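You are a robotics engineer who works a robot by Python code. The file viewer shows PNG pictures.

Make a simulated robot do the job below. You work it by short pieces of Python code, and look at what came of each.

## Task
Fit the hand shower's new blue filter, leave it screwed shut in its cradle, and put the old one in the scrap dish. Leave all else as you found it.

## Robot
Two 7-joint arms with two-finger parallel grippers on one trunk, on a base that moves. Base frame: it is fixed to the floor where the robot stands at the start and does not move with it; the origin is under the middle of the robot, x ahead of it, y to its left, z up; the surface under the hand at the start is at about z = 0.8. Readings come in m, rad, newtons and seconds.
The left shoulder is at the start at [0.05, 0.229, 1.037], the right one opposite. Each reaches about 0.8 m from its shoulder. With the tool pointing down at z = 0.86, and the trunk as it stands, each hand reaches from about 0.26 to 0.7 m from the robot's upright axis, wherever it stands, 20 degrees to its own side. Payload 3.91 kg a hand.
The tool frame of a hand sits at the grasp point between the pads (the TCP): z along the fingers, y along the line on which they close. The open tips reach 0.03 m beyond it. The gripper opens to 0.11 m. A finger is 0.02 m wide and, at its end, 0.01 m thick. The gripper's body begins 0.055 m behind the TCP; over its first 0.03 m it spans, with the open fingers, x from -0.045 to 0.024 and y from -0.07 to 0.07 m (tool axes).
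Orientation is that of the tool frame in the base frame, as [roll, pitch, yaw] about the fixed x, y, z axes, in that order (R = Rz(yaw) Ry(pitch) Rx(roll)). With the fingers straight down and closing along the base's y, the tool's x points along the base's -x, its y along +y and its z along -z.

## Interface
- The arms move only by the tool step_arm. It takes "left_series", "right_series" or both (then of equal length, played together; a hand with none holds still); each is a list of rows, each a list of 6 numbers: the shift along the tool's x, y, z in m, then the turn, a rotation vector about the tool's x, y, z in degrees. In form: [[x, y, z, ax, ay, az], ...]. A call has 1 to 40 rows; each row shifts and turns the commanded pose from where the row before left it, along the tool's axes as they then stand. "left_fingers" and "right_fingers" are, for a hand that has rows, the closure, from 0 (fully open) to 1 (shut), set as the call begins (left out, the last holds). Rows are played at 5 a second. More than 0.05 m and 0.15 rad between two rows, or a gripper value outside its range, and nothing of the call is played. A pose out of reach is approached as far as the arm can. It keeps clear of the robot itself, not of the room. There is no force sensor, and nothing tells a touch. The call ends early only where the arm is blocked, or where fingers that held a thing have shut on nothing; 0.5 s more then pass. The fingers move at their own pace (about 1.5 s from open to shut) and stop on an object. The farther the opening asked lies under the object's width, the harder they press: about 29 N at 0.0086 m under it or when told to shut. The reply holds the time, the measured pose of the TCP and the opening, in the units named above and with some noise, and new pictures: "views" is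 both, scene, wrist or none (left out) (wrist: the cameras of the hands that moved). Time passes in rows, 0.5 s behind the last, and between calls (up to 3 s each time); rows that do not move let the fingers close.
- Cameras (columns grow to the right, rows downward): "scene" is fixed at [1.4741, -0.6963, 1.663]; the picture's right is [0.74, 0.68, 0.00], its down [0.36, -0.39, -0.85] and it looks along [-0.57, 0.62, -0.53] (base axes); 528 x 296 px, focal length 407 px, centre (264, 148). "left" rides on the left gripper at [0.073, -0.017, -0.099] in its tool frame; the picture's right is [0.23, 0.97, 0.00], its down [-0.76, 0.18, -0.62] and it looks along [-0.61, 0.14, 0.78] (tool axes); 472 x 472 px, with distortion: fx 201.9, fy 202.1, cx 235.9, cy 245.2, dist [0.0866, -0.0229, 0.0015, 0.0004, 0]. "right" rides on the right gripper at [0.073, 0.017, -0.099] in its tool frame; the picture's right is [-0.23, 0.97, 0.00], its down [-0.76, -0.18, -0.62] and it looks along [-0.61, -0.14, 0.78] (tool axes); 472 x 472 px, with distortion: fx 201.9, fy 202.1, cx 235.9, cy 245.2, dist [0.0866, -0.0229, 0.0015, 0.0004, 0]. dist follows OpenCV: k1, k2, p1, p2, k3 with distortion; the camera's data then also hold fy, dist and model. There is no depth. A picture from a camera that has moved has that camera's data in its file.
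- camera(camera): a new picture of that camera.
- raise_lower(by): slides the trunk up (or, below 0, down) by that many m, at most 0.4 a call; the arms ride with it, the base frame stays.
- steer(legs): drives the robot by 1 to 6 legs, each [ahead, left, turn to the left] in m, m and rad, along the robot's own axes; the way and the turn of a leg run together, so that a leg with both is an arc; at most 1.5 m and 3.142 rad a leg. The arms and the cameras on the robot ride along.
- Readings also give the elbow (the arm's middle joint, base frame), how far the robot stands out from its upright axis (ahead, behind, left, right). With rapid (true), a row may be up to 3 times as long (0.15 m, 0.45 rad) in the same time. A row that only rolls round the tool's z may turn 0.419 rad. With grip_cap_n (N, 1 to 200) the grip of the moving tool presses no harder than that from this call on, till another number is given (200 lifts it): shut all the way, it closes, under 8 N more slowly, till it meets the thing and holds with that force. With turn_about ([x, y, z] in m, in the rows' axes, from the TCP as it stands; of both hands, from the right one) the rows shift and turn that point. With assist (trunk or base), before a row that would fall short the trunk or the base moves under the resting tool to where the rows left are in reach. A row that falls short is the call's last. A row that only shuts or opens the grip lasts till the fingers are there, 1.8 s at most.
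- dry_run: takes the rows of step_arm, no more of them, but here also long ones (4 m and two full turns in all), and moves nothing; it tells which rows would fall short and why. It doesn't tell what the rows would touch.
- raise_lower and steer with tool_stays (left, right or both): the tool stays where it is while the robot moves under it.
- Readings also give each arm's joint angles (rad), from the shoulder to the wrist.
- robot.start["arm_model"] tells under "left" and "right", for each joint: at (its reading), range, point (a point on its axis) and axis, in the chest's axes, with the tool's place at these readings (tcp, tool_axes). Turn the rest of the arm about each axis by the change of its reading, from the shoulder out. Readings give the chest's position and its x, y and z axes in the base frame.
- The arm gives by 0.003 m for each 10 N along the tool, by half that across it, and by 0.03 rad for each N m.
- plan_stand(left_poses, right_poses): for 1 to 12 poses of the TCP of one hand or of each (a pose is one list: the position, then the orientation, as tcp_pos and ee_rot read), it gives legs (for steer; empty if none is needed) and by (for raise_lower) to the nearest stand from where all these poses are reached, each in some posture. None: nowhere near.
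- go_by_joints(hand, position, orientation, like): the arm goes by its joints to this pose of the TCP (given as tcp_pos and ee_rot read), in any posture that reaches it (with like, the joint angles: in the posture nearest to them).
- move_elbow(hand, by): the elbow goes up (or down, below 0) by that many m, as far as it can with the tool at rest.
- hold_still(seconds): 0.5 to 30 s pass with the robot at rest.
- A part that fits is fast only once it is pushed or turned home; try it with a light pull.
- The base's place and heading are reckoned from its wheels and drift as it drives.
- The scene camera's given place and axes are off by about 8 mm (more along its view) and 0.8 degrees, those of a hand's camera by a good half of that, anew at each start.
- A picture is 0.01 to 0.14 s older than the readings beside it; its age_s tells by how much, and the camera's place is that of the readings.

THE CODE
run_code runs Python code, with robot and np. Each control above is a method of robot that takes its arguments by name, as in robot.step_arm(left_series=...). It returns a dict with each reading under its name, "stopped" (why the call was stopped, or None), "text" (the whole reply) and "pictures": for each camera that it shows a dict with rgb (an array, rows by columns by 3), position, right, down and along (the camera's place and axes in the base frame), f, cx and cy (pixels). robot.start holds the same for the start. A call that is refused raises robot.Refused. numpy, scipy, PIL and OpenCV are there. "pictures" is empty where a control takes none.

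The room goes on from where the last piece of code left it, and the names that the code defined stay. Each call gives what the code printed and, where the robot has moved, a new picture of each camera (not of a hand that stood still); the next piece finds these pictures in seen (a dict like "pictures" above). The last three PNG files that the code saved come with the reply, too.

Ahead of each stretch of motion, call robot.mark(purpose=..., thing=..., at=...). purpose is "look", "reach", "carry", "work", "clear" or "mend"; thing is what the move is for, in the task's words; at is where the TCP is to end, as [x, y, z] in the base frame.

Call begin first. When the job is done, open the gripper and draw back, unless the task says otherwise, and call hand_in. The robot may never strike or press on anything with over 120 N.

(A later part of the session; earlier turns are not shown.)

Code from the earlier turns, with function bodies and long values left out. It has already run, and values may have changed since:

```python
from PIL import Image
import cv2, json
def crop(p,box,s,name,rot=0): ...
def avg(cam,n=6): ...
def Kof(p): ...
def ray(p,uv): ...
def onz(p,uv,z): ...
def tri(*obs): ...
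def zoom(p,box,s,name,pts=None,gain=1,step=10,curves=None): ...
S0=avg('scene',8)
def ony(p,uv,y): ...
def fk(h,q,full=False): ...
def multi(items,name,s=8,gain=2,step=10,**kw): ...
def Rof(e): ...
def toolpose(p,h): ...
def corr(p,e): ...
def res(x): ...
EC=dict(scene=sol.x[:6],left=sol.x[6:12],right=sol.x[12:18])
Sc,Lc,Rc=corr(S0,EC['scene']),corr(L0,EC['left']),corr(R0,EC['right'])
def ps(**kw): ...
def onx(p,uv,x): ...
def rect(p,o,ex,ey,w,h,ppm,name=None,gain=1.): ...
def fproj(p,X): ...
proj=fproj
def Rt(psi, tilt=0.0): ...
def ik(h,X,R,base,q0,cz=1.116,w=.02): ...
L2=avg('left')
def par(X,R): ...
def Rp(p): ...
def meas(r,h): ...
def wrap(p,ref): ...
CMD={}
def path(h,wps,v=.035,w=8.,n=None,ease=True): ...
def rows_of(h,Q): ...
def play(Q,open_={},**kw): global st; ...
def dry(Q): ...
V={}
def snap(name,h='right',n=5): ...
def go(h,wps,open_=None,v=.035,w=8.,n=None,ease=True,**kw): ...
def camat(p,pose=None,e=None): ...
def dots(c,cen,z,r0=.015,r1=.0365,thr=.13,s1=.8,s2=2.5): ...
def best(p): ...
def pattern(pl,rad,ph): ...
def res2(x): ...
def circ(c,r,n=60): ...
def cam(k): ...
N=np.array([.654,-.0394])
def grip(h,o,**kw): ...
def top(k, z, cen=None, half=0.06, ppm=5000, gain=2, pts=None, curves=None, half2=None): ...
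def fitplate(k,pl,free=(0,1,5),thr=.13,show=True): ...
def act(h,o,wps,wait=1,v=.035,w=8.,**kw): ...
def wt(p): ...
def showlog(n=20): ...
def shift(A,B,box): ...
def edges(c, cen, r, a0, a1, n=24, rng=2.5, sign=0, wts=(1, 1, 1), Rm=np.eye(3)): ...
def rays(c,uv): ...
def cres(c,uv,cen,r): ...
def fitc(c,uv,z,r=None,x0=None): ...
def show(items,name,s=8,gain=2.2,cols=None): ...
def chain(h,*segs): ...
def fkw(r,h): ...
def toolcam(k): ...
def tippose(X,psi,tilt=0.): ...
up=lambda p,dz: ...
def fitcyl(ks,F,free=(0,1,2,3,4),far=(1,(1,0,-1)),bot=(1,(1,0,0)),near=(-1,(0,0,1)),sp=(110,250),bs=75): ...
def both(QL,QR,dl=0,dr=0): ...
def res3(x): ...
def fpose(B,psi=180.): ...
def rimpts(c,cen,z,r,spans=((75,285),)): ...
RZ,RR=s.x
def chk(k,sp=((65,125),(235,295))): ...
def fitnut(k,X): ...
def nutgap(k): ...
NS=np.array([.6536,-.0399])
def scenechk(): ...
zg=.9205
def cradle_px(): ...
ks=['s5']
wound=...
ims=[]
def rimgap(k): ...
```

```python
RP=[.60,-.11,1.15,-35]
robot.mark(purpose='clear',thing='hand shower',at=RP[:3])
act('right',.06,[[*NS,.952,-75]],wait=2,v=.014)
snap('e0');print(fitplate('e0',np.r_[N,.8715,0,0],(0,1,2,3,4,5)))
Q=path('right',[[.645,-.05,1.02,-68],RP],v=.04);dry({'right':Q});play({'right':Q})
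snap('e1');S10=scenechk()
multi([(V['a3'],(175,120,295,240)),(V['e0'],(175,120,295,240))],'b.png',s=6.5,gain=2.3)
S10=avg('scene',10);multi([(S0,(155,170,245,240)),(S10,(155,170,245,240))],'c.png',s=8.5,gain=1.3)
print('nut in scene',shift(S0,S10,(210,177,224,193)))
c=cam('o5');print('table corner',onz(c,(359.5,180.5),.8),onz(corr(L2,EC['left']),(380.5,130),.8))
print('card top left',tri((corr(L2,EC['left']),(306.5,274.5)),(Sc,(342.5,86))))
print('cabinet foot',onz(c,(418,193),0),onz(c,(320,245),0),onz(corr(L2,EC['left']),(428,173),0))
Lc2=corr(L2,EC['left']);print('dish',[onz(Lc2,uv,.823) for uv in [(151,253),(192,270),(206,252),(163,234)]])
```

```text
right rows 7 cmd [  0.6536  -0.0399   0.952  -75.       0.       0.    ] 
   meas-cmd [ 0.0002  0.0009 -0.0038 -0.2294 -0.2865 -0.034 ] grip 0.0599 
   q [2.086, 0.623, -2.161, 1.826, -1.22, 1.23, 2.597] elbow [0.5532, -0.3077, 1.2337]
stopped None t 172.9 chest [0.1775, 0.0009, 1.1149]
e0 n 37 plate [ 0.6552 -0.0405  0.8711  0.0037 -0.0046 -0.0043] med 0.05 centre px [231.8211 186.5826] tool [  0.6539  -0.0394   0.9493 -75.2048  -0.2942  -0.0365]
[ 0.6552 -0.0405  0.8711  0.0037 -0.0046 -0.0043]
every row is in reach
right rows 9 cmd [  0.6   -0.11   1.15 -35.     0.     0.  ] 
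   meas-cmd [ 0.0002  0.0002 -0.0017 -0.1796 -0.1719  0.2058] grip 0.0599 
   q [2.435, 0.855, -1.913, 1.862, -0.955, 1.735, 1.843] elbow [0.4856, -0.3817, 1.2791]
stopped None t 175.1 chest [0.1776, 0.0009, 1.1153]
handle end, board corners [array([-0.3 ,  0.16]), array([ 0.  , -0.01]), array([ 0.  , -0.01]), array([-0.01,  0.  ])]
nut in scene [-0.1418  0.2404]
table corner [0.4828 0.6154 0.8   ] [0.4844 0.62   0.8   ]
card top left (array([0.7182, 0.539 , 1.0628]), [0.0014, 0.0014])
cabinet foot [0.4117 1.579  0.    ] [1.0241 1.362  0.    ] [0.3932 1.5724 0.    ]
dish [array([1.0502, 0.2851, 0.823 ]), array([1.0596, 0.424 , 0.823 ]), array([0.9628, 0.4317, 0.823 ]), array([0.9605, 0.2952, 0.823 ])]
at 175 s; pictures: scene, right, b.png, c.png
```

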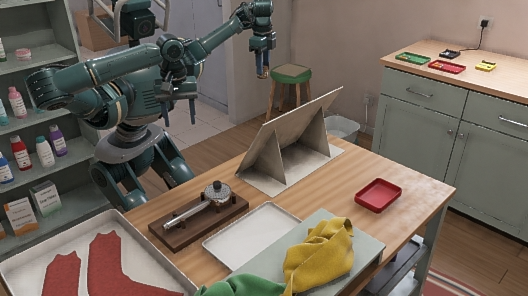

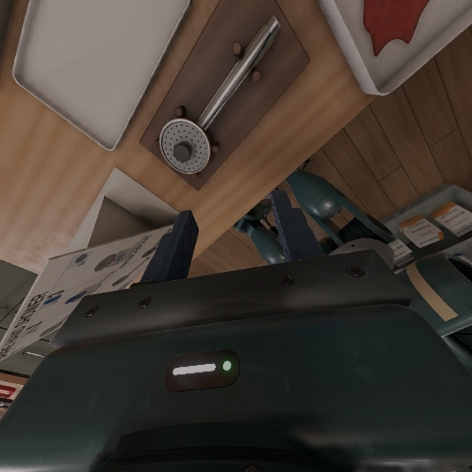

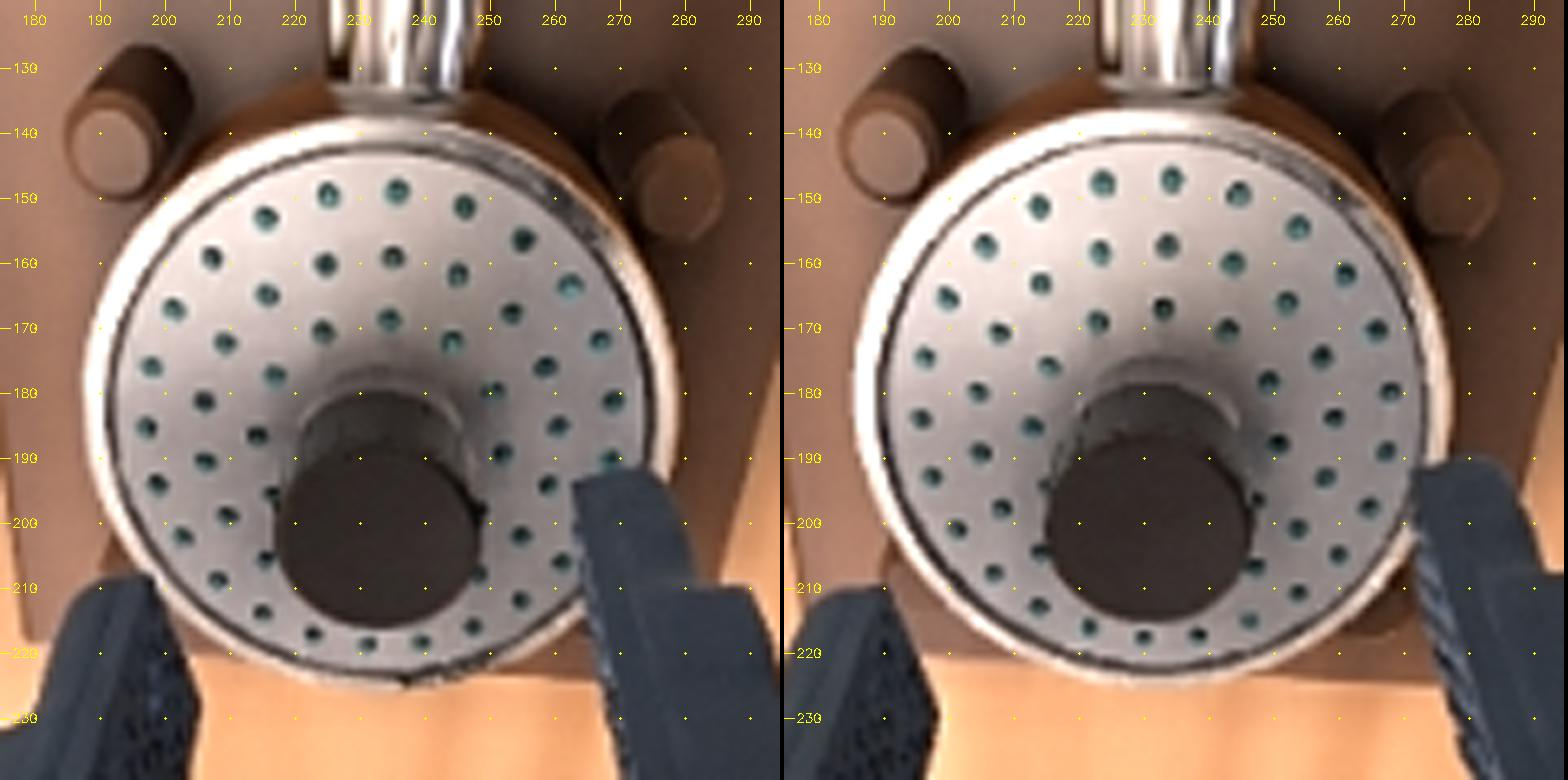

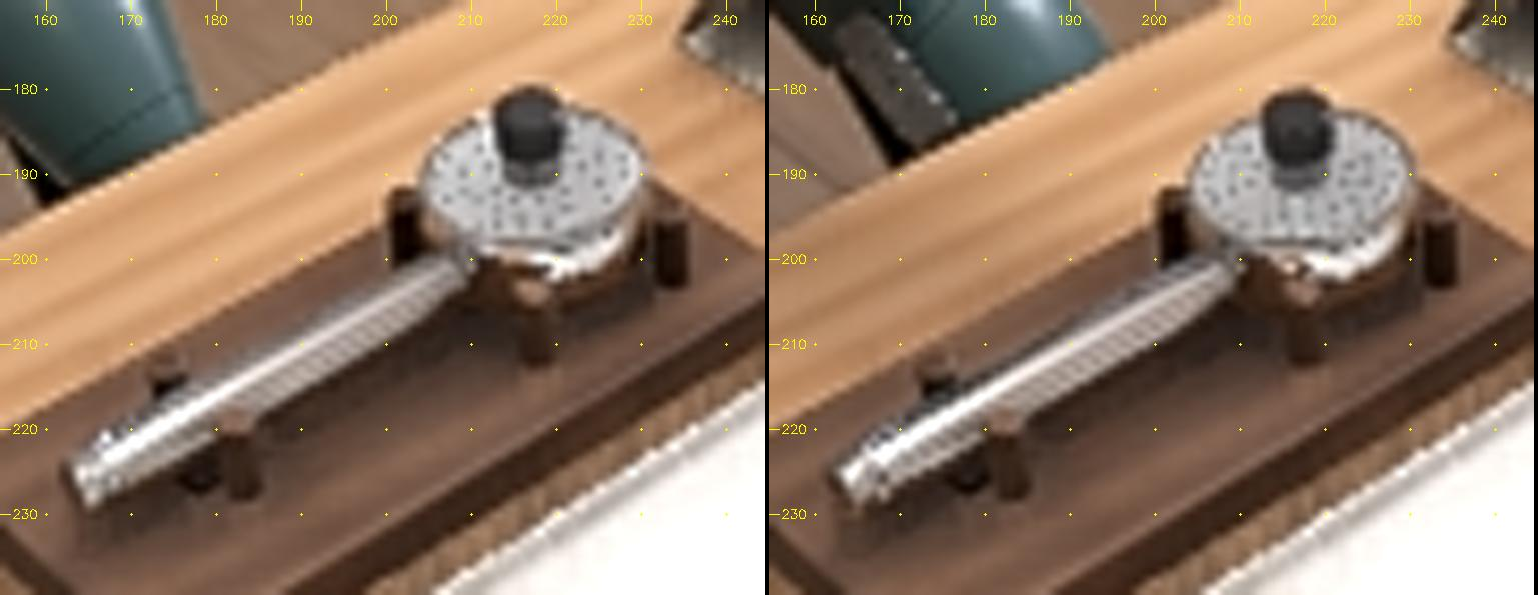

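```python
DISH=np.array([1.008,.36])
print(ps(left_poses=[[1.008,.36,.86,np.pi,0,np.pi/2]]))
robot.mark(purpose='carry',thing='old filter',at=[*DISH,.858])
st=robot.steer(legs=[[.049,.615,-.265],[0,.534,-np.pi/2],[.03,.16,0]]);print(st['text'])
for h in ('left','right'):
    CMD[h]=meas(st,h)
snap('d0','left');CMD['left']=best(V['d0']);CMD['left'][4:]=0;print(CMD['left'])
c=cam('d0');zoom(V['d0'],(0,0,472,330),2.7,'a.png',step=20,pts=proj(c,[[1.0502,.2851,.823],[1.0596,.424,.823],[.9628,.4317,.823],[.9605,.2952,.823],[.7182,.539,1.0628]]))
```

```text
legs: [[1.2, -0.45, 0.0], [0.0, 0.0, 0.262]] by: 0.0
clock: 187.5
left_tcp_pos: [0.837, 0.483, 1.1647]
left_ee_rot: [3.138, 0.003, 1.526]
left_grip_width: 0.039
left_joint angles: [2.274, 0.782, -1.733, 1.693, -1.035, 1.843, -2.201]
left_elbow: [1.0673, 0.6541, 1.2628]
right_tcp_pos: [0.408, 0.535, 1.1477]
right_ee_rot: [-3.138, -0.003, -2.498]
right_grip_width: 0.0599
right_joint angles: [2.435, 0.853, -1.913, 1.862, -0.956, 1.735, 1.847]
right_elbow: [0.1866, 0.7297, 1.2749]
trunk travel left (down, up): [-0.336, 0.167]
robot x, y, heading: [0.6423, 0.9063, -1.617]
stands out: [0.46, 0.295, 0.499, 0.519]
chest position: [0.6424, 0.904, 1.1155]
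chest axes: [[-0.0429, -0.9991, 0.0001], [0.9991, -0.0429, 0.0004], [-0.0004, 0.0001, 1.0]]
cut short: leg 2
[ 0.8364  0.4837  1.1648 87.365   0.      0.    ]
at 187 s; pictures: scene, right, left, a.png
```

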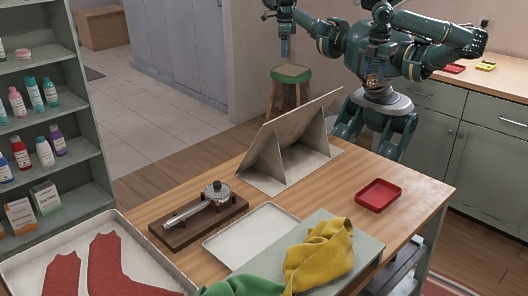

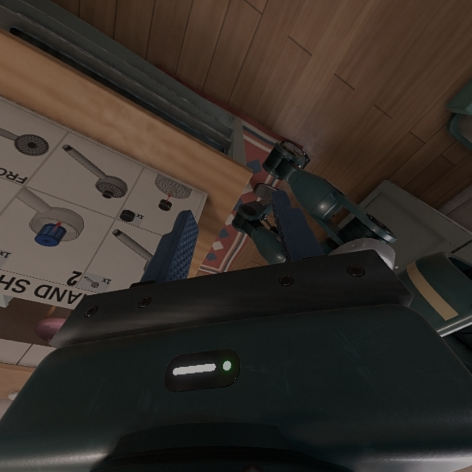

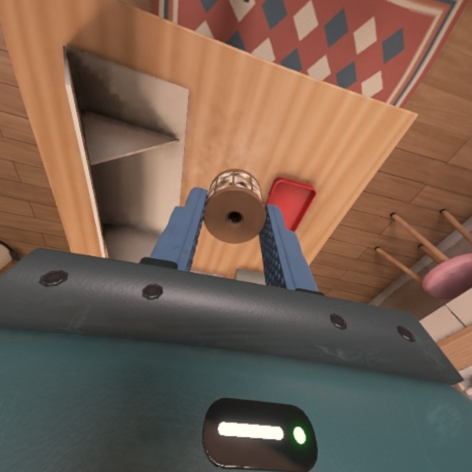

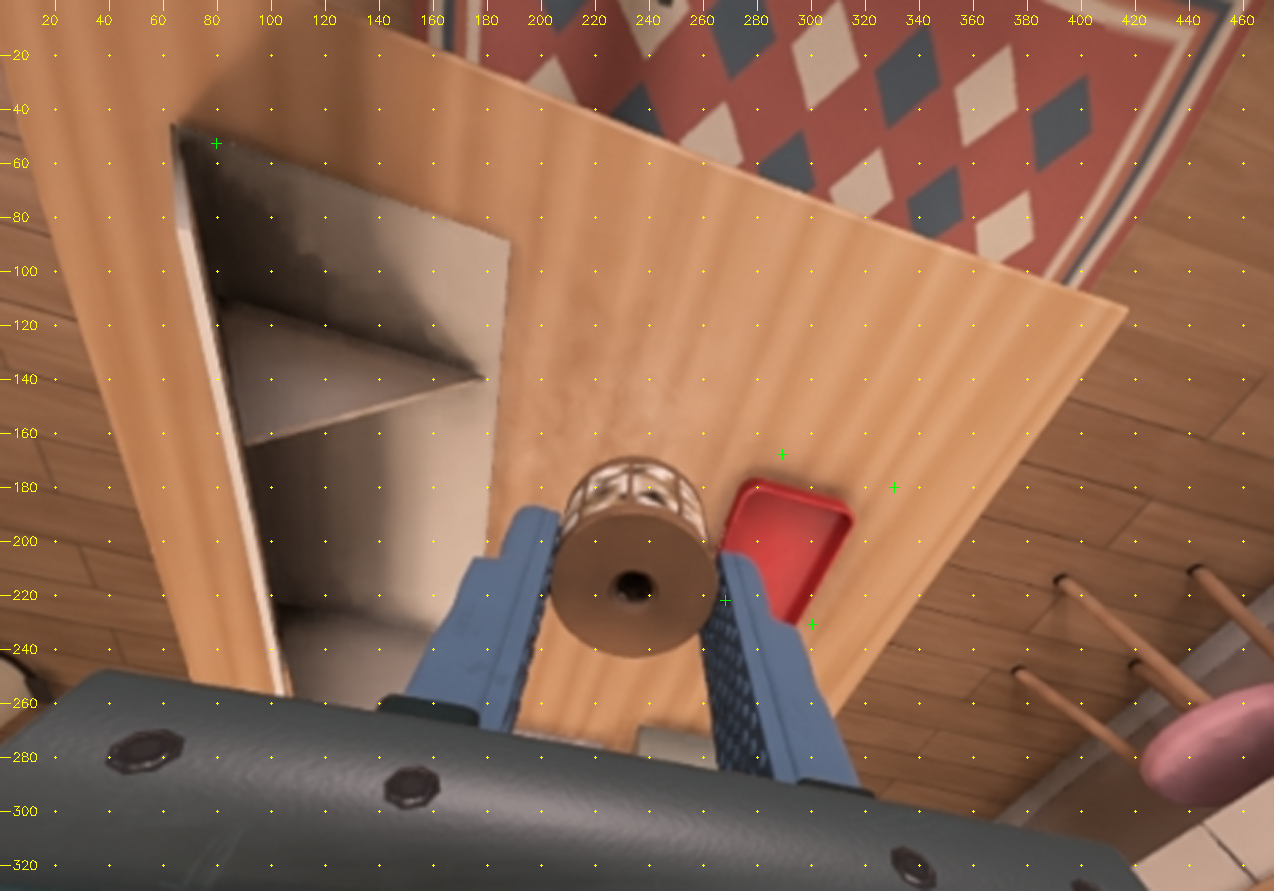

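```python
print(st['stopped'],{k:v for k,v in st.items() if k not in ('pictures','text') and not k.startswith(('left','right'))})
S11=avg('scene',8)
for n,b in dict(cardtop=(256,116,275,135),cardfoot=(262,186,284,204),dish=(350,174,406,216),table=(440,178,464,200),tray=(196,232,216,256),cradle=(168,242,180,256),stool=(268,62,300,100),socks=(90,204,130,240)).items(): print(n,shift(S0,S11,b).round(2))
c=cam('d0');a=onz(c,(276,177.5),.823);b=onz(c,(317.5,190),.823);e=onz(c,(294,230),.823);print(a,b,e)
print('table corner',onz(c,(417.5,114),.8),'edge',onz(c,(160,17),.8),'card',onz(c,(189,89),.8))
u=(e-b)[:2];u/=np.linalg.norm(u);DISH=(a+b)[:2]/2+u*.068;print(u,DISH)
multi([(S0,(240,0,480,220)),(S11,(240,0,480,220))],'a.png',s=3.3,gain=1.2,step=40)
print(ik('left',[*DISH,.86],Rt(95),(.6423,.905,-92.5),np.array([1.6,.6,-1.8,1,-1.3,1.3,-2.3])))
```

```text
None {'stopped': None, 'clock': 187.5, 'trunk travel left (down, up)': [-0.336, 0.167], 'robot x, y, heading': [0.6423, 0.9063, -1.617], 'stands out': [0.46, 0.295, 0.499, 0.519], 'chest position': [0.6424, 0.904, 1.1155], 'chest axes': [[-0.0429, -0.9991, 0.0001], [0.9991, -0.0429, 0.0004], [-0.0004, 0.0001, 1.0]], 'cut short': 'leg 2'}
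cardtop [-0.03 -0.01]
cardfoot [-0.06  0.  ]
dish [-0.06 -0.04]
table [0.08 0.01]
tray [ 0. -0.]
cradle [-0.01  0.  ]
stool [-0.01  0.03]
socks [0.01 0.02]
[0.9421 0.4069 0.823 ] [1.0421 0.3976 0.823 ] [1.0332 0.2847 0.823 ]
table corner [1.1622 0.5579 0.8   ] edge [0.7017 0.5877 0.8   ] card [0.747  0.5149 0.8   ]
[-0.0791 -0.9969] [0.9867 0.3344]
(array([ 1.5878,  0.838 , -1.8304,  1.1861, -1.4657,  1.3466, -2.676 ]), np.float64(4.80178468923277e-06), [array([0.8046, 0.8479, 1.116 ]), array([0.8689, 0.8451, 1.116 ]), array([0.9353, 0.7799, 1.1171]), array([1.0765, 0.614 , 1.1146]), array([1.0603, 0.5193, 1.0953]), array([0.9868, 0.3344, 1.05  ]), array([0.9868, 0.3344, 0.995 ])])
at 187 s; pictures: a.png
```

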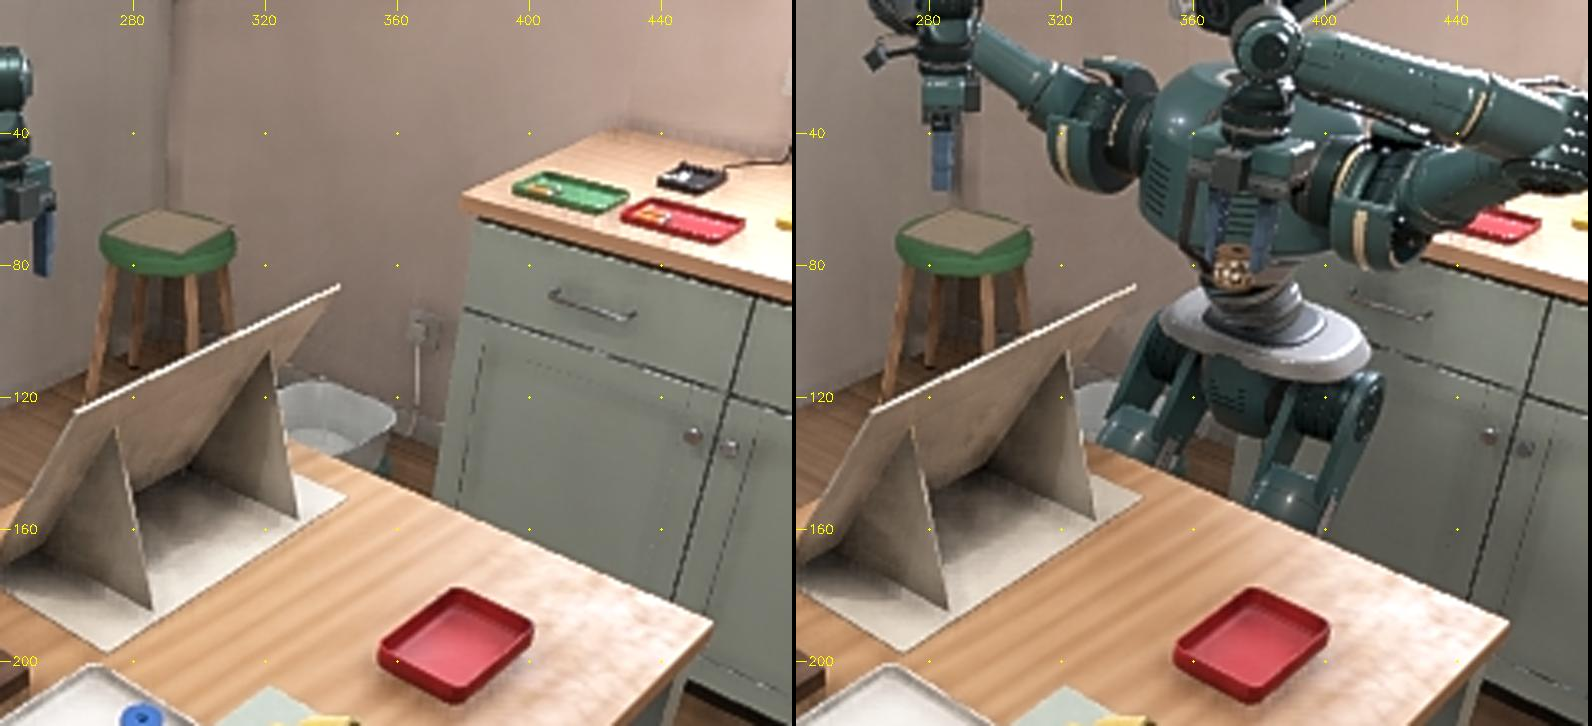

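```python
DISH=np.array([.987,.338])
robot.mark(purpose='carry',thing='old filter',at=[*DISH,.857])
Q=path('left',[[.935,.39,1.04,87.4],[*DISH,.90,87.4]],v=.038);dry({'left':np.vstack([Q,[[*DISH,.855,87.4,0,0]]])})
play({'left':Q});snap('d1','left');showlog(1)
Image.fromarray(top('d1',.823,cen=DISH,half=.1,ppm=4000,gain=1.2)).save('a.png')
S12=avg('scene',5);zoom(S12,(335,130,425,225),9,'b.png')
```

```text
every row is in reach
left rows 12 cmd [ 0.987  0.338  0.9   87.4    0.     0.   ] 
   meas-cmd [ 0.0021 -0.0014 -0.0014  0.0334  0.2865 -0.0913] grip 0.039 
   q [1.728, 0.852, -1.932, 1.23, -1.393, 1.377, -2.801] elbow [1.08, 0.6195, 1.1436]
stopped None t 190.4 chest [0.644, 0.9047, 1.1166]
l [ 0.987  0.338  0.9   87.4  ] m [ 0.0021 -0.0014 -0.0014  0.0334] fk [0.0031 0.0008 0.0001 0.0426] tilt [-0.23 -0.11]
at 190 s; pictures: scene, left, a.png, b.png
```

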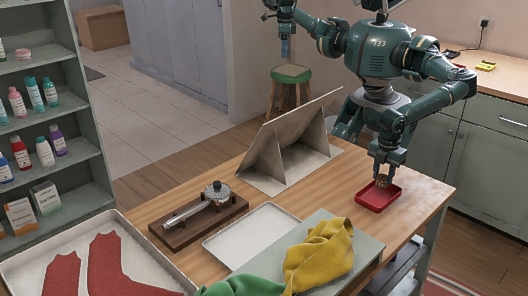

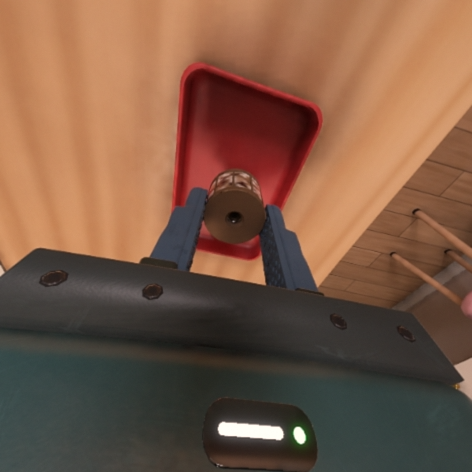

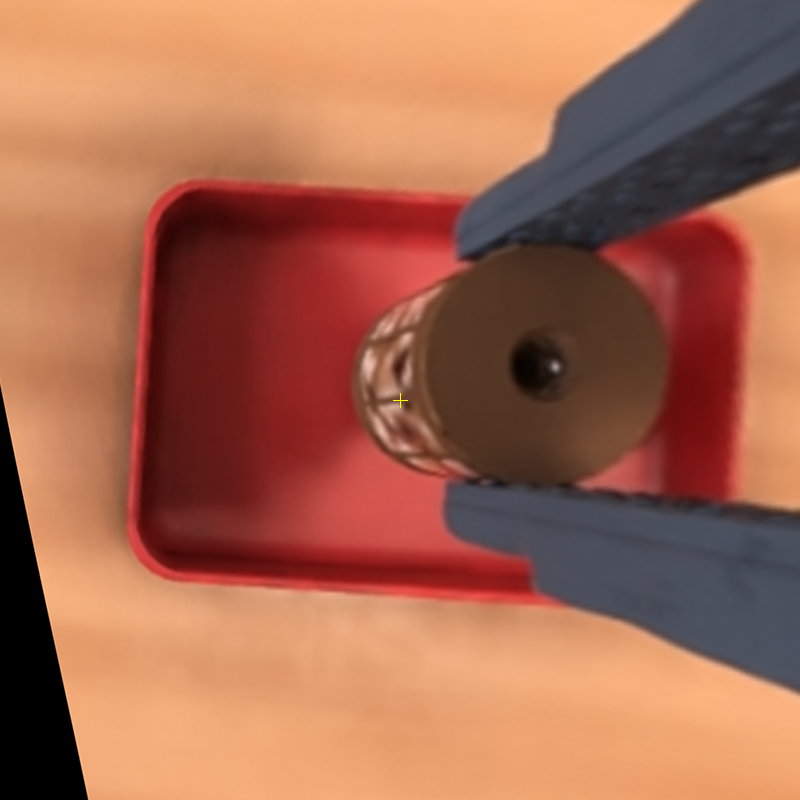

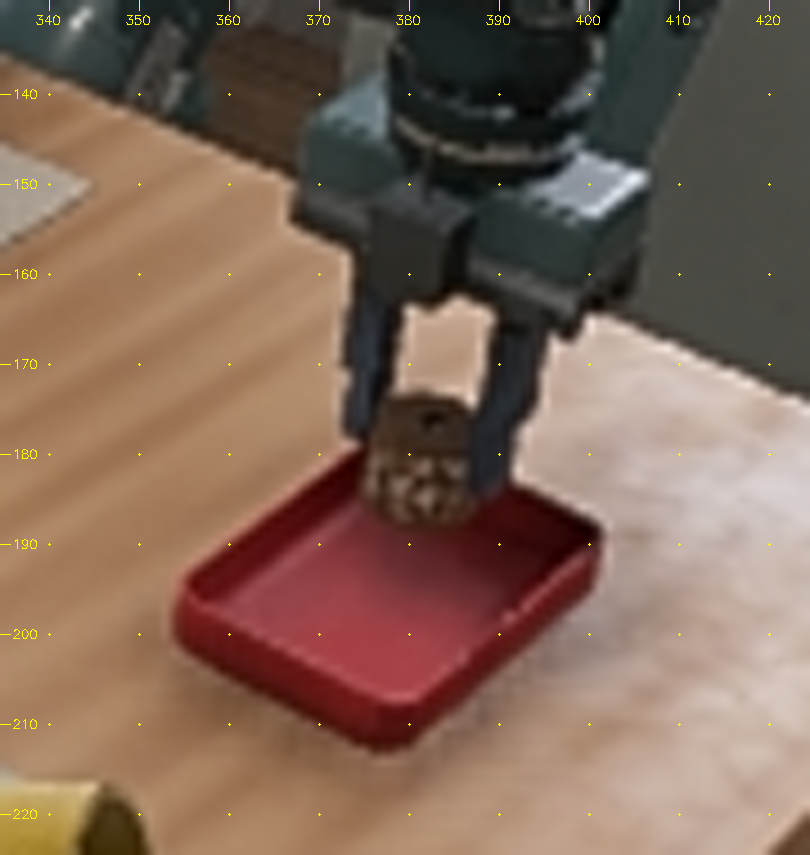

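```python
go('left',[[*DISH,.857,87.4]],v=.008);showlog(1);snap('d2','left')
robot.mark(purpose='clear',thing='old filter',at=[.95,.43,1.07])
act('left',.075,[[*DISH,.91,87.4],[.975,.37,.99,87.4],[.95,.43,1.07,87.4]],wait=3,v=.025)
snap('d3','left');S13=avg('scene',10)
zoom(S13,(130,150,420,290),5,'a.png',step=40)
d=np.abs(S13['rgb']/S13['rgb'].mean()-S0['rgb']/S0['rgb'].mean()).mean(2);Image.fromarray(cv2.resize(np.clip(d*400,0,255).astype(np.uint8),None,fx=2.5,fy=2.5)).save('b.png')
print(st['text'])
```

```text
left rows 8 cmd [ 0.987  0.338  0.857 87.4    0.     0.   ] 
   meas-cmd [ 0.0006 -0.0021  0.0009  0.0334  0.1719 -0.2058] grip 0.039 
   q [1.644, 0.834, -1.937, 1.203, -1.412, 1.297, -2.806] elbow [1.0804, 0.6126, 1.1225]
stopped None t 192.2 chest [0.644, 0.9046, 1.1166]
l [ 0.987  0.338  0.857 87.4  ] m [ 0.0006 -0.0021  0.0009  0.0334] fk [ 0.0022 -0.      0.0012 -0.0298] tilt [-0.18 -0.18]
left rows 15 cmd [ 0.95  0.43  1.07 87.4   0.    0.  ] 
   meas-cmd [ 0.0018 -0.002   0.0005  0.0334  0.2865 -0.2058] grip 0.0747 
   q [2.115, 1.009, -1.852, 1.635, -1.279, 1.737, -2.534] elbow [1.1181, 0.6766, 1.2013]
stopped None t 196.3 chest [0.6436, 0.9038, 1.1153]
clock: 196.3
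left_tcp_pos: [0.9518, 0.428, 1.0705]
left_ee_rot: [3.138, 0.005, 1.526]
left_grip_width: 0.0747
left_joint angles: [2.115, 1.009, -1.852, 1.635, -1.279, 1.737, -2.534]
left_elbow: [1.1181, 0.6766, 1.2013]
right_tcp_pos: [0.4082, 0.5357, 1.1469]
right_ee_rot: [-3.14, -0.003, -2.498]
right_grip_width: 0.0599
right_joint angles: [2.435, 0.853, -1.913, 1.862, -0.955, 1.735, 1.847]
right_elbow: [0.1854, 0.7289, 1.2782]
left joints allow a turn about the tool's z of: [0.349, -5.585]
trunk travel left (down, up): [-0.336, 0.167]
robot x, y, heading: [0.6427, 0.9062, -1.617]
stands out: [0.508, 0.295, 0.548, 0.519]
chest position: [0.6436, 0.9038, 1.1153]
chest axes: [[-0.0428, -0.9991, -0.0001], [0.9991, -0.0428, 0.0], [0.0, -0.0001, 1.0]]
at 196 s; pictures: scene, left, a.png, b.png
```

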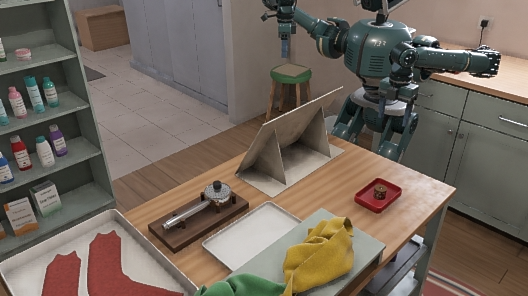

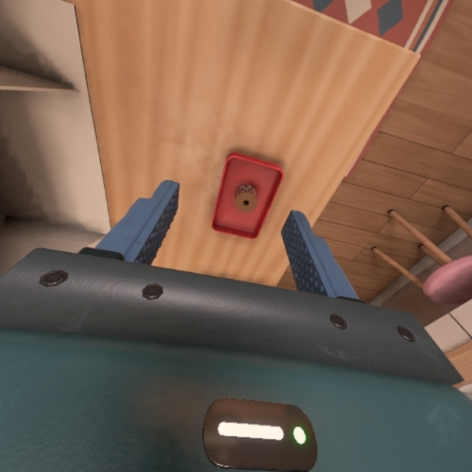

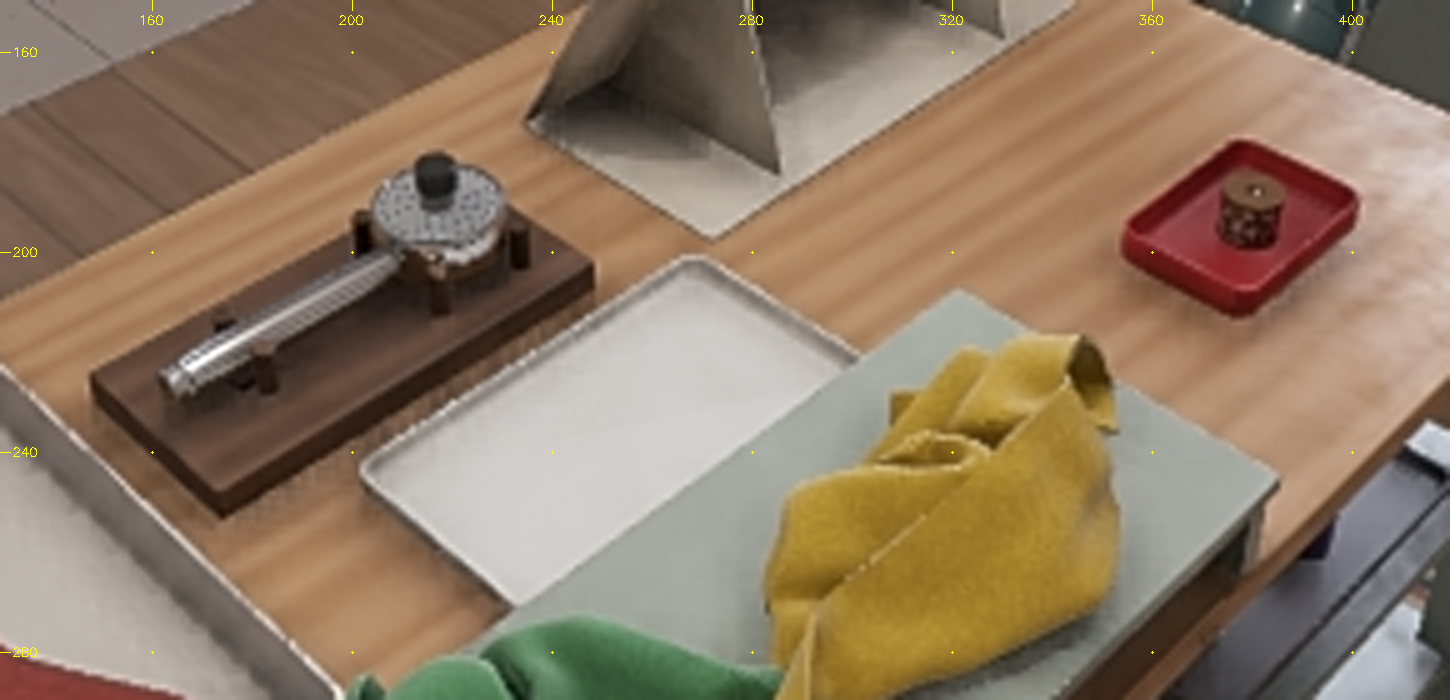

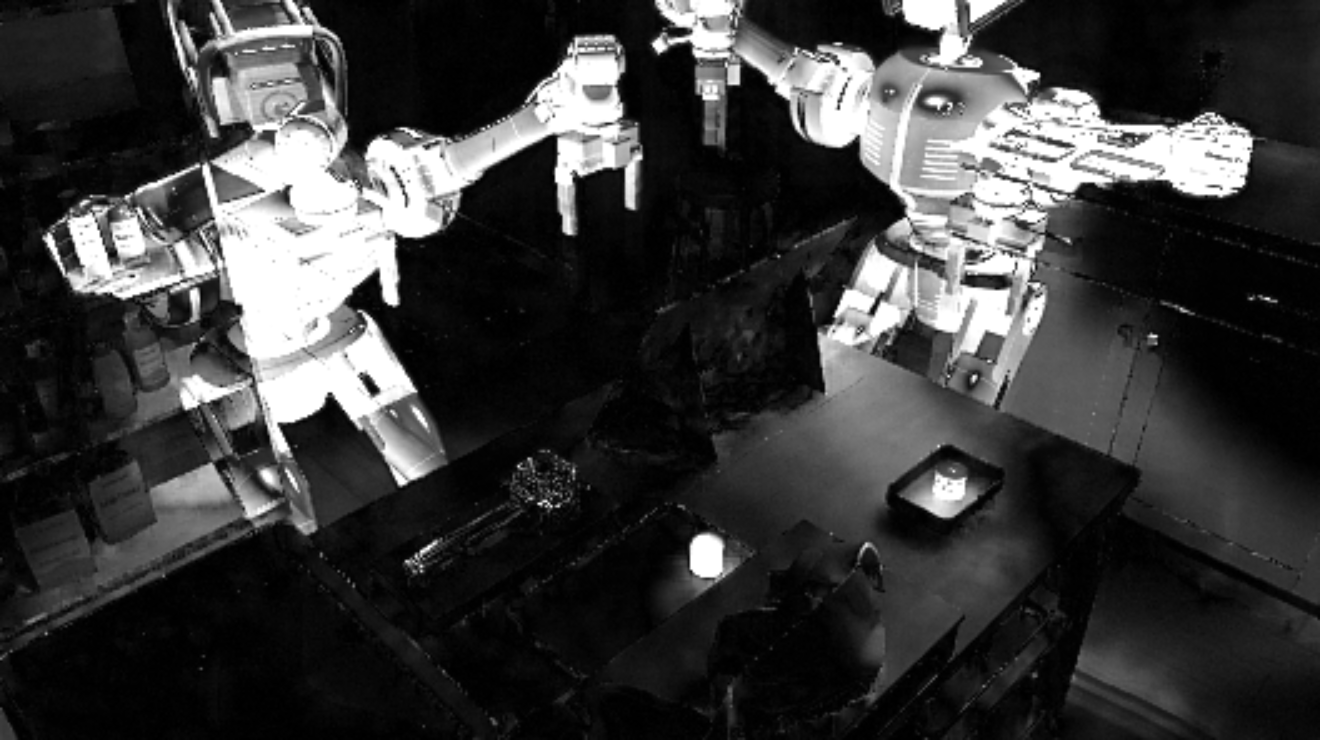

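Request:
hand_in()

```text
Handed in.
```

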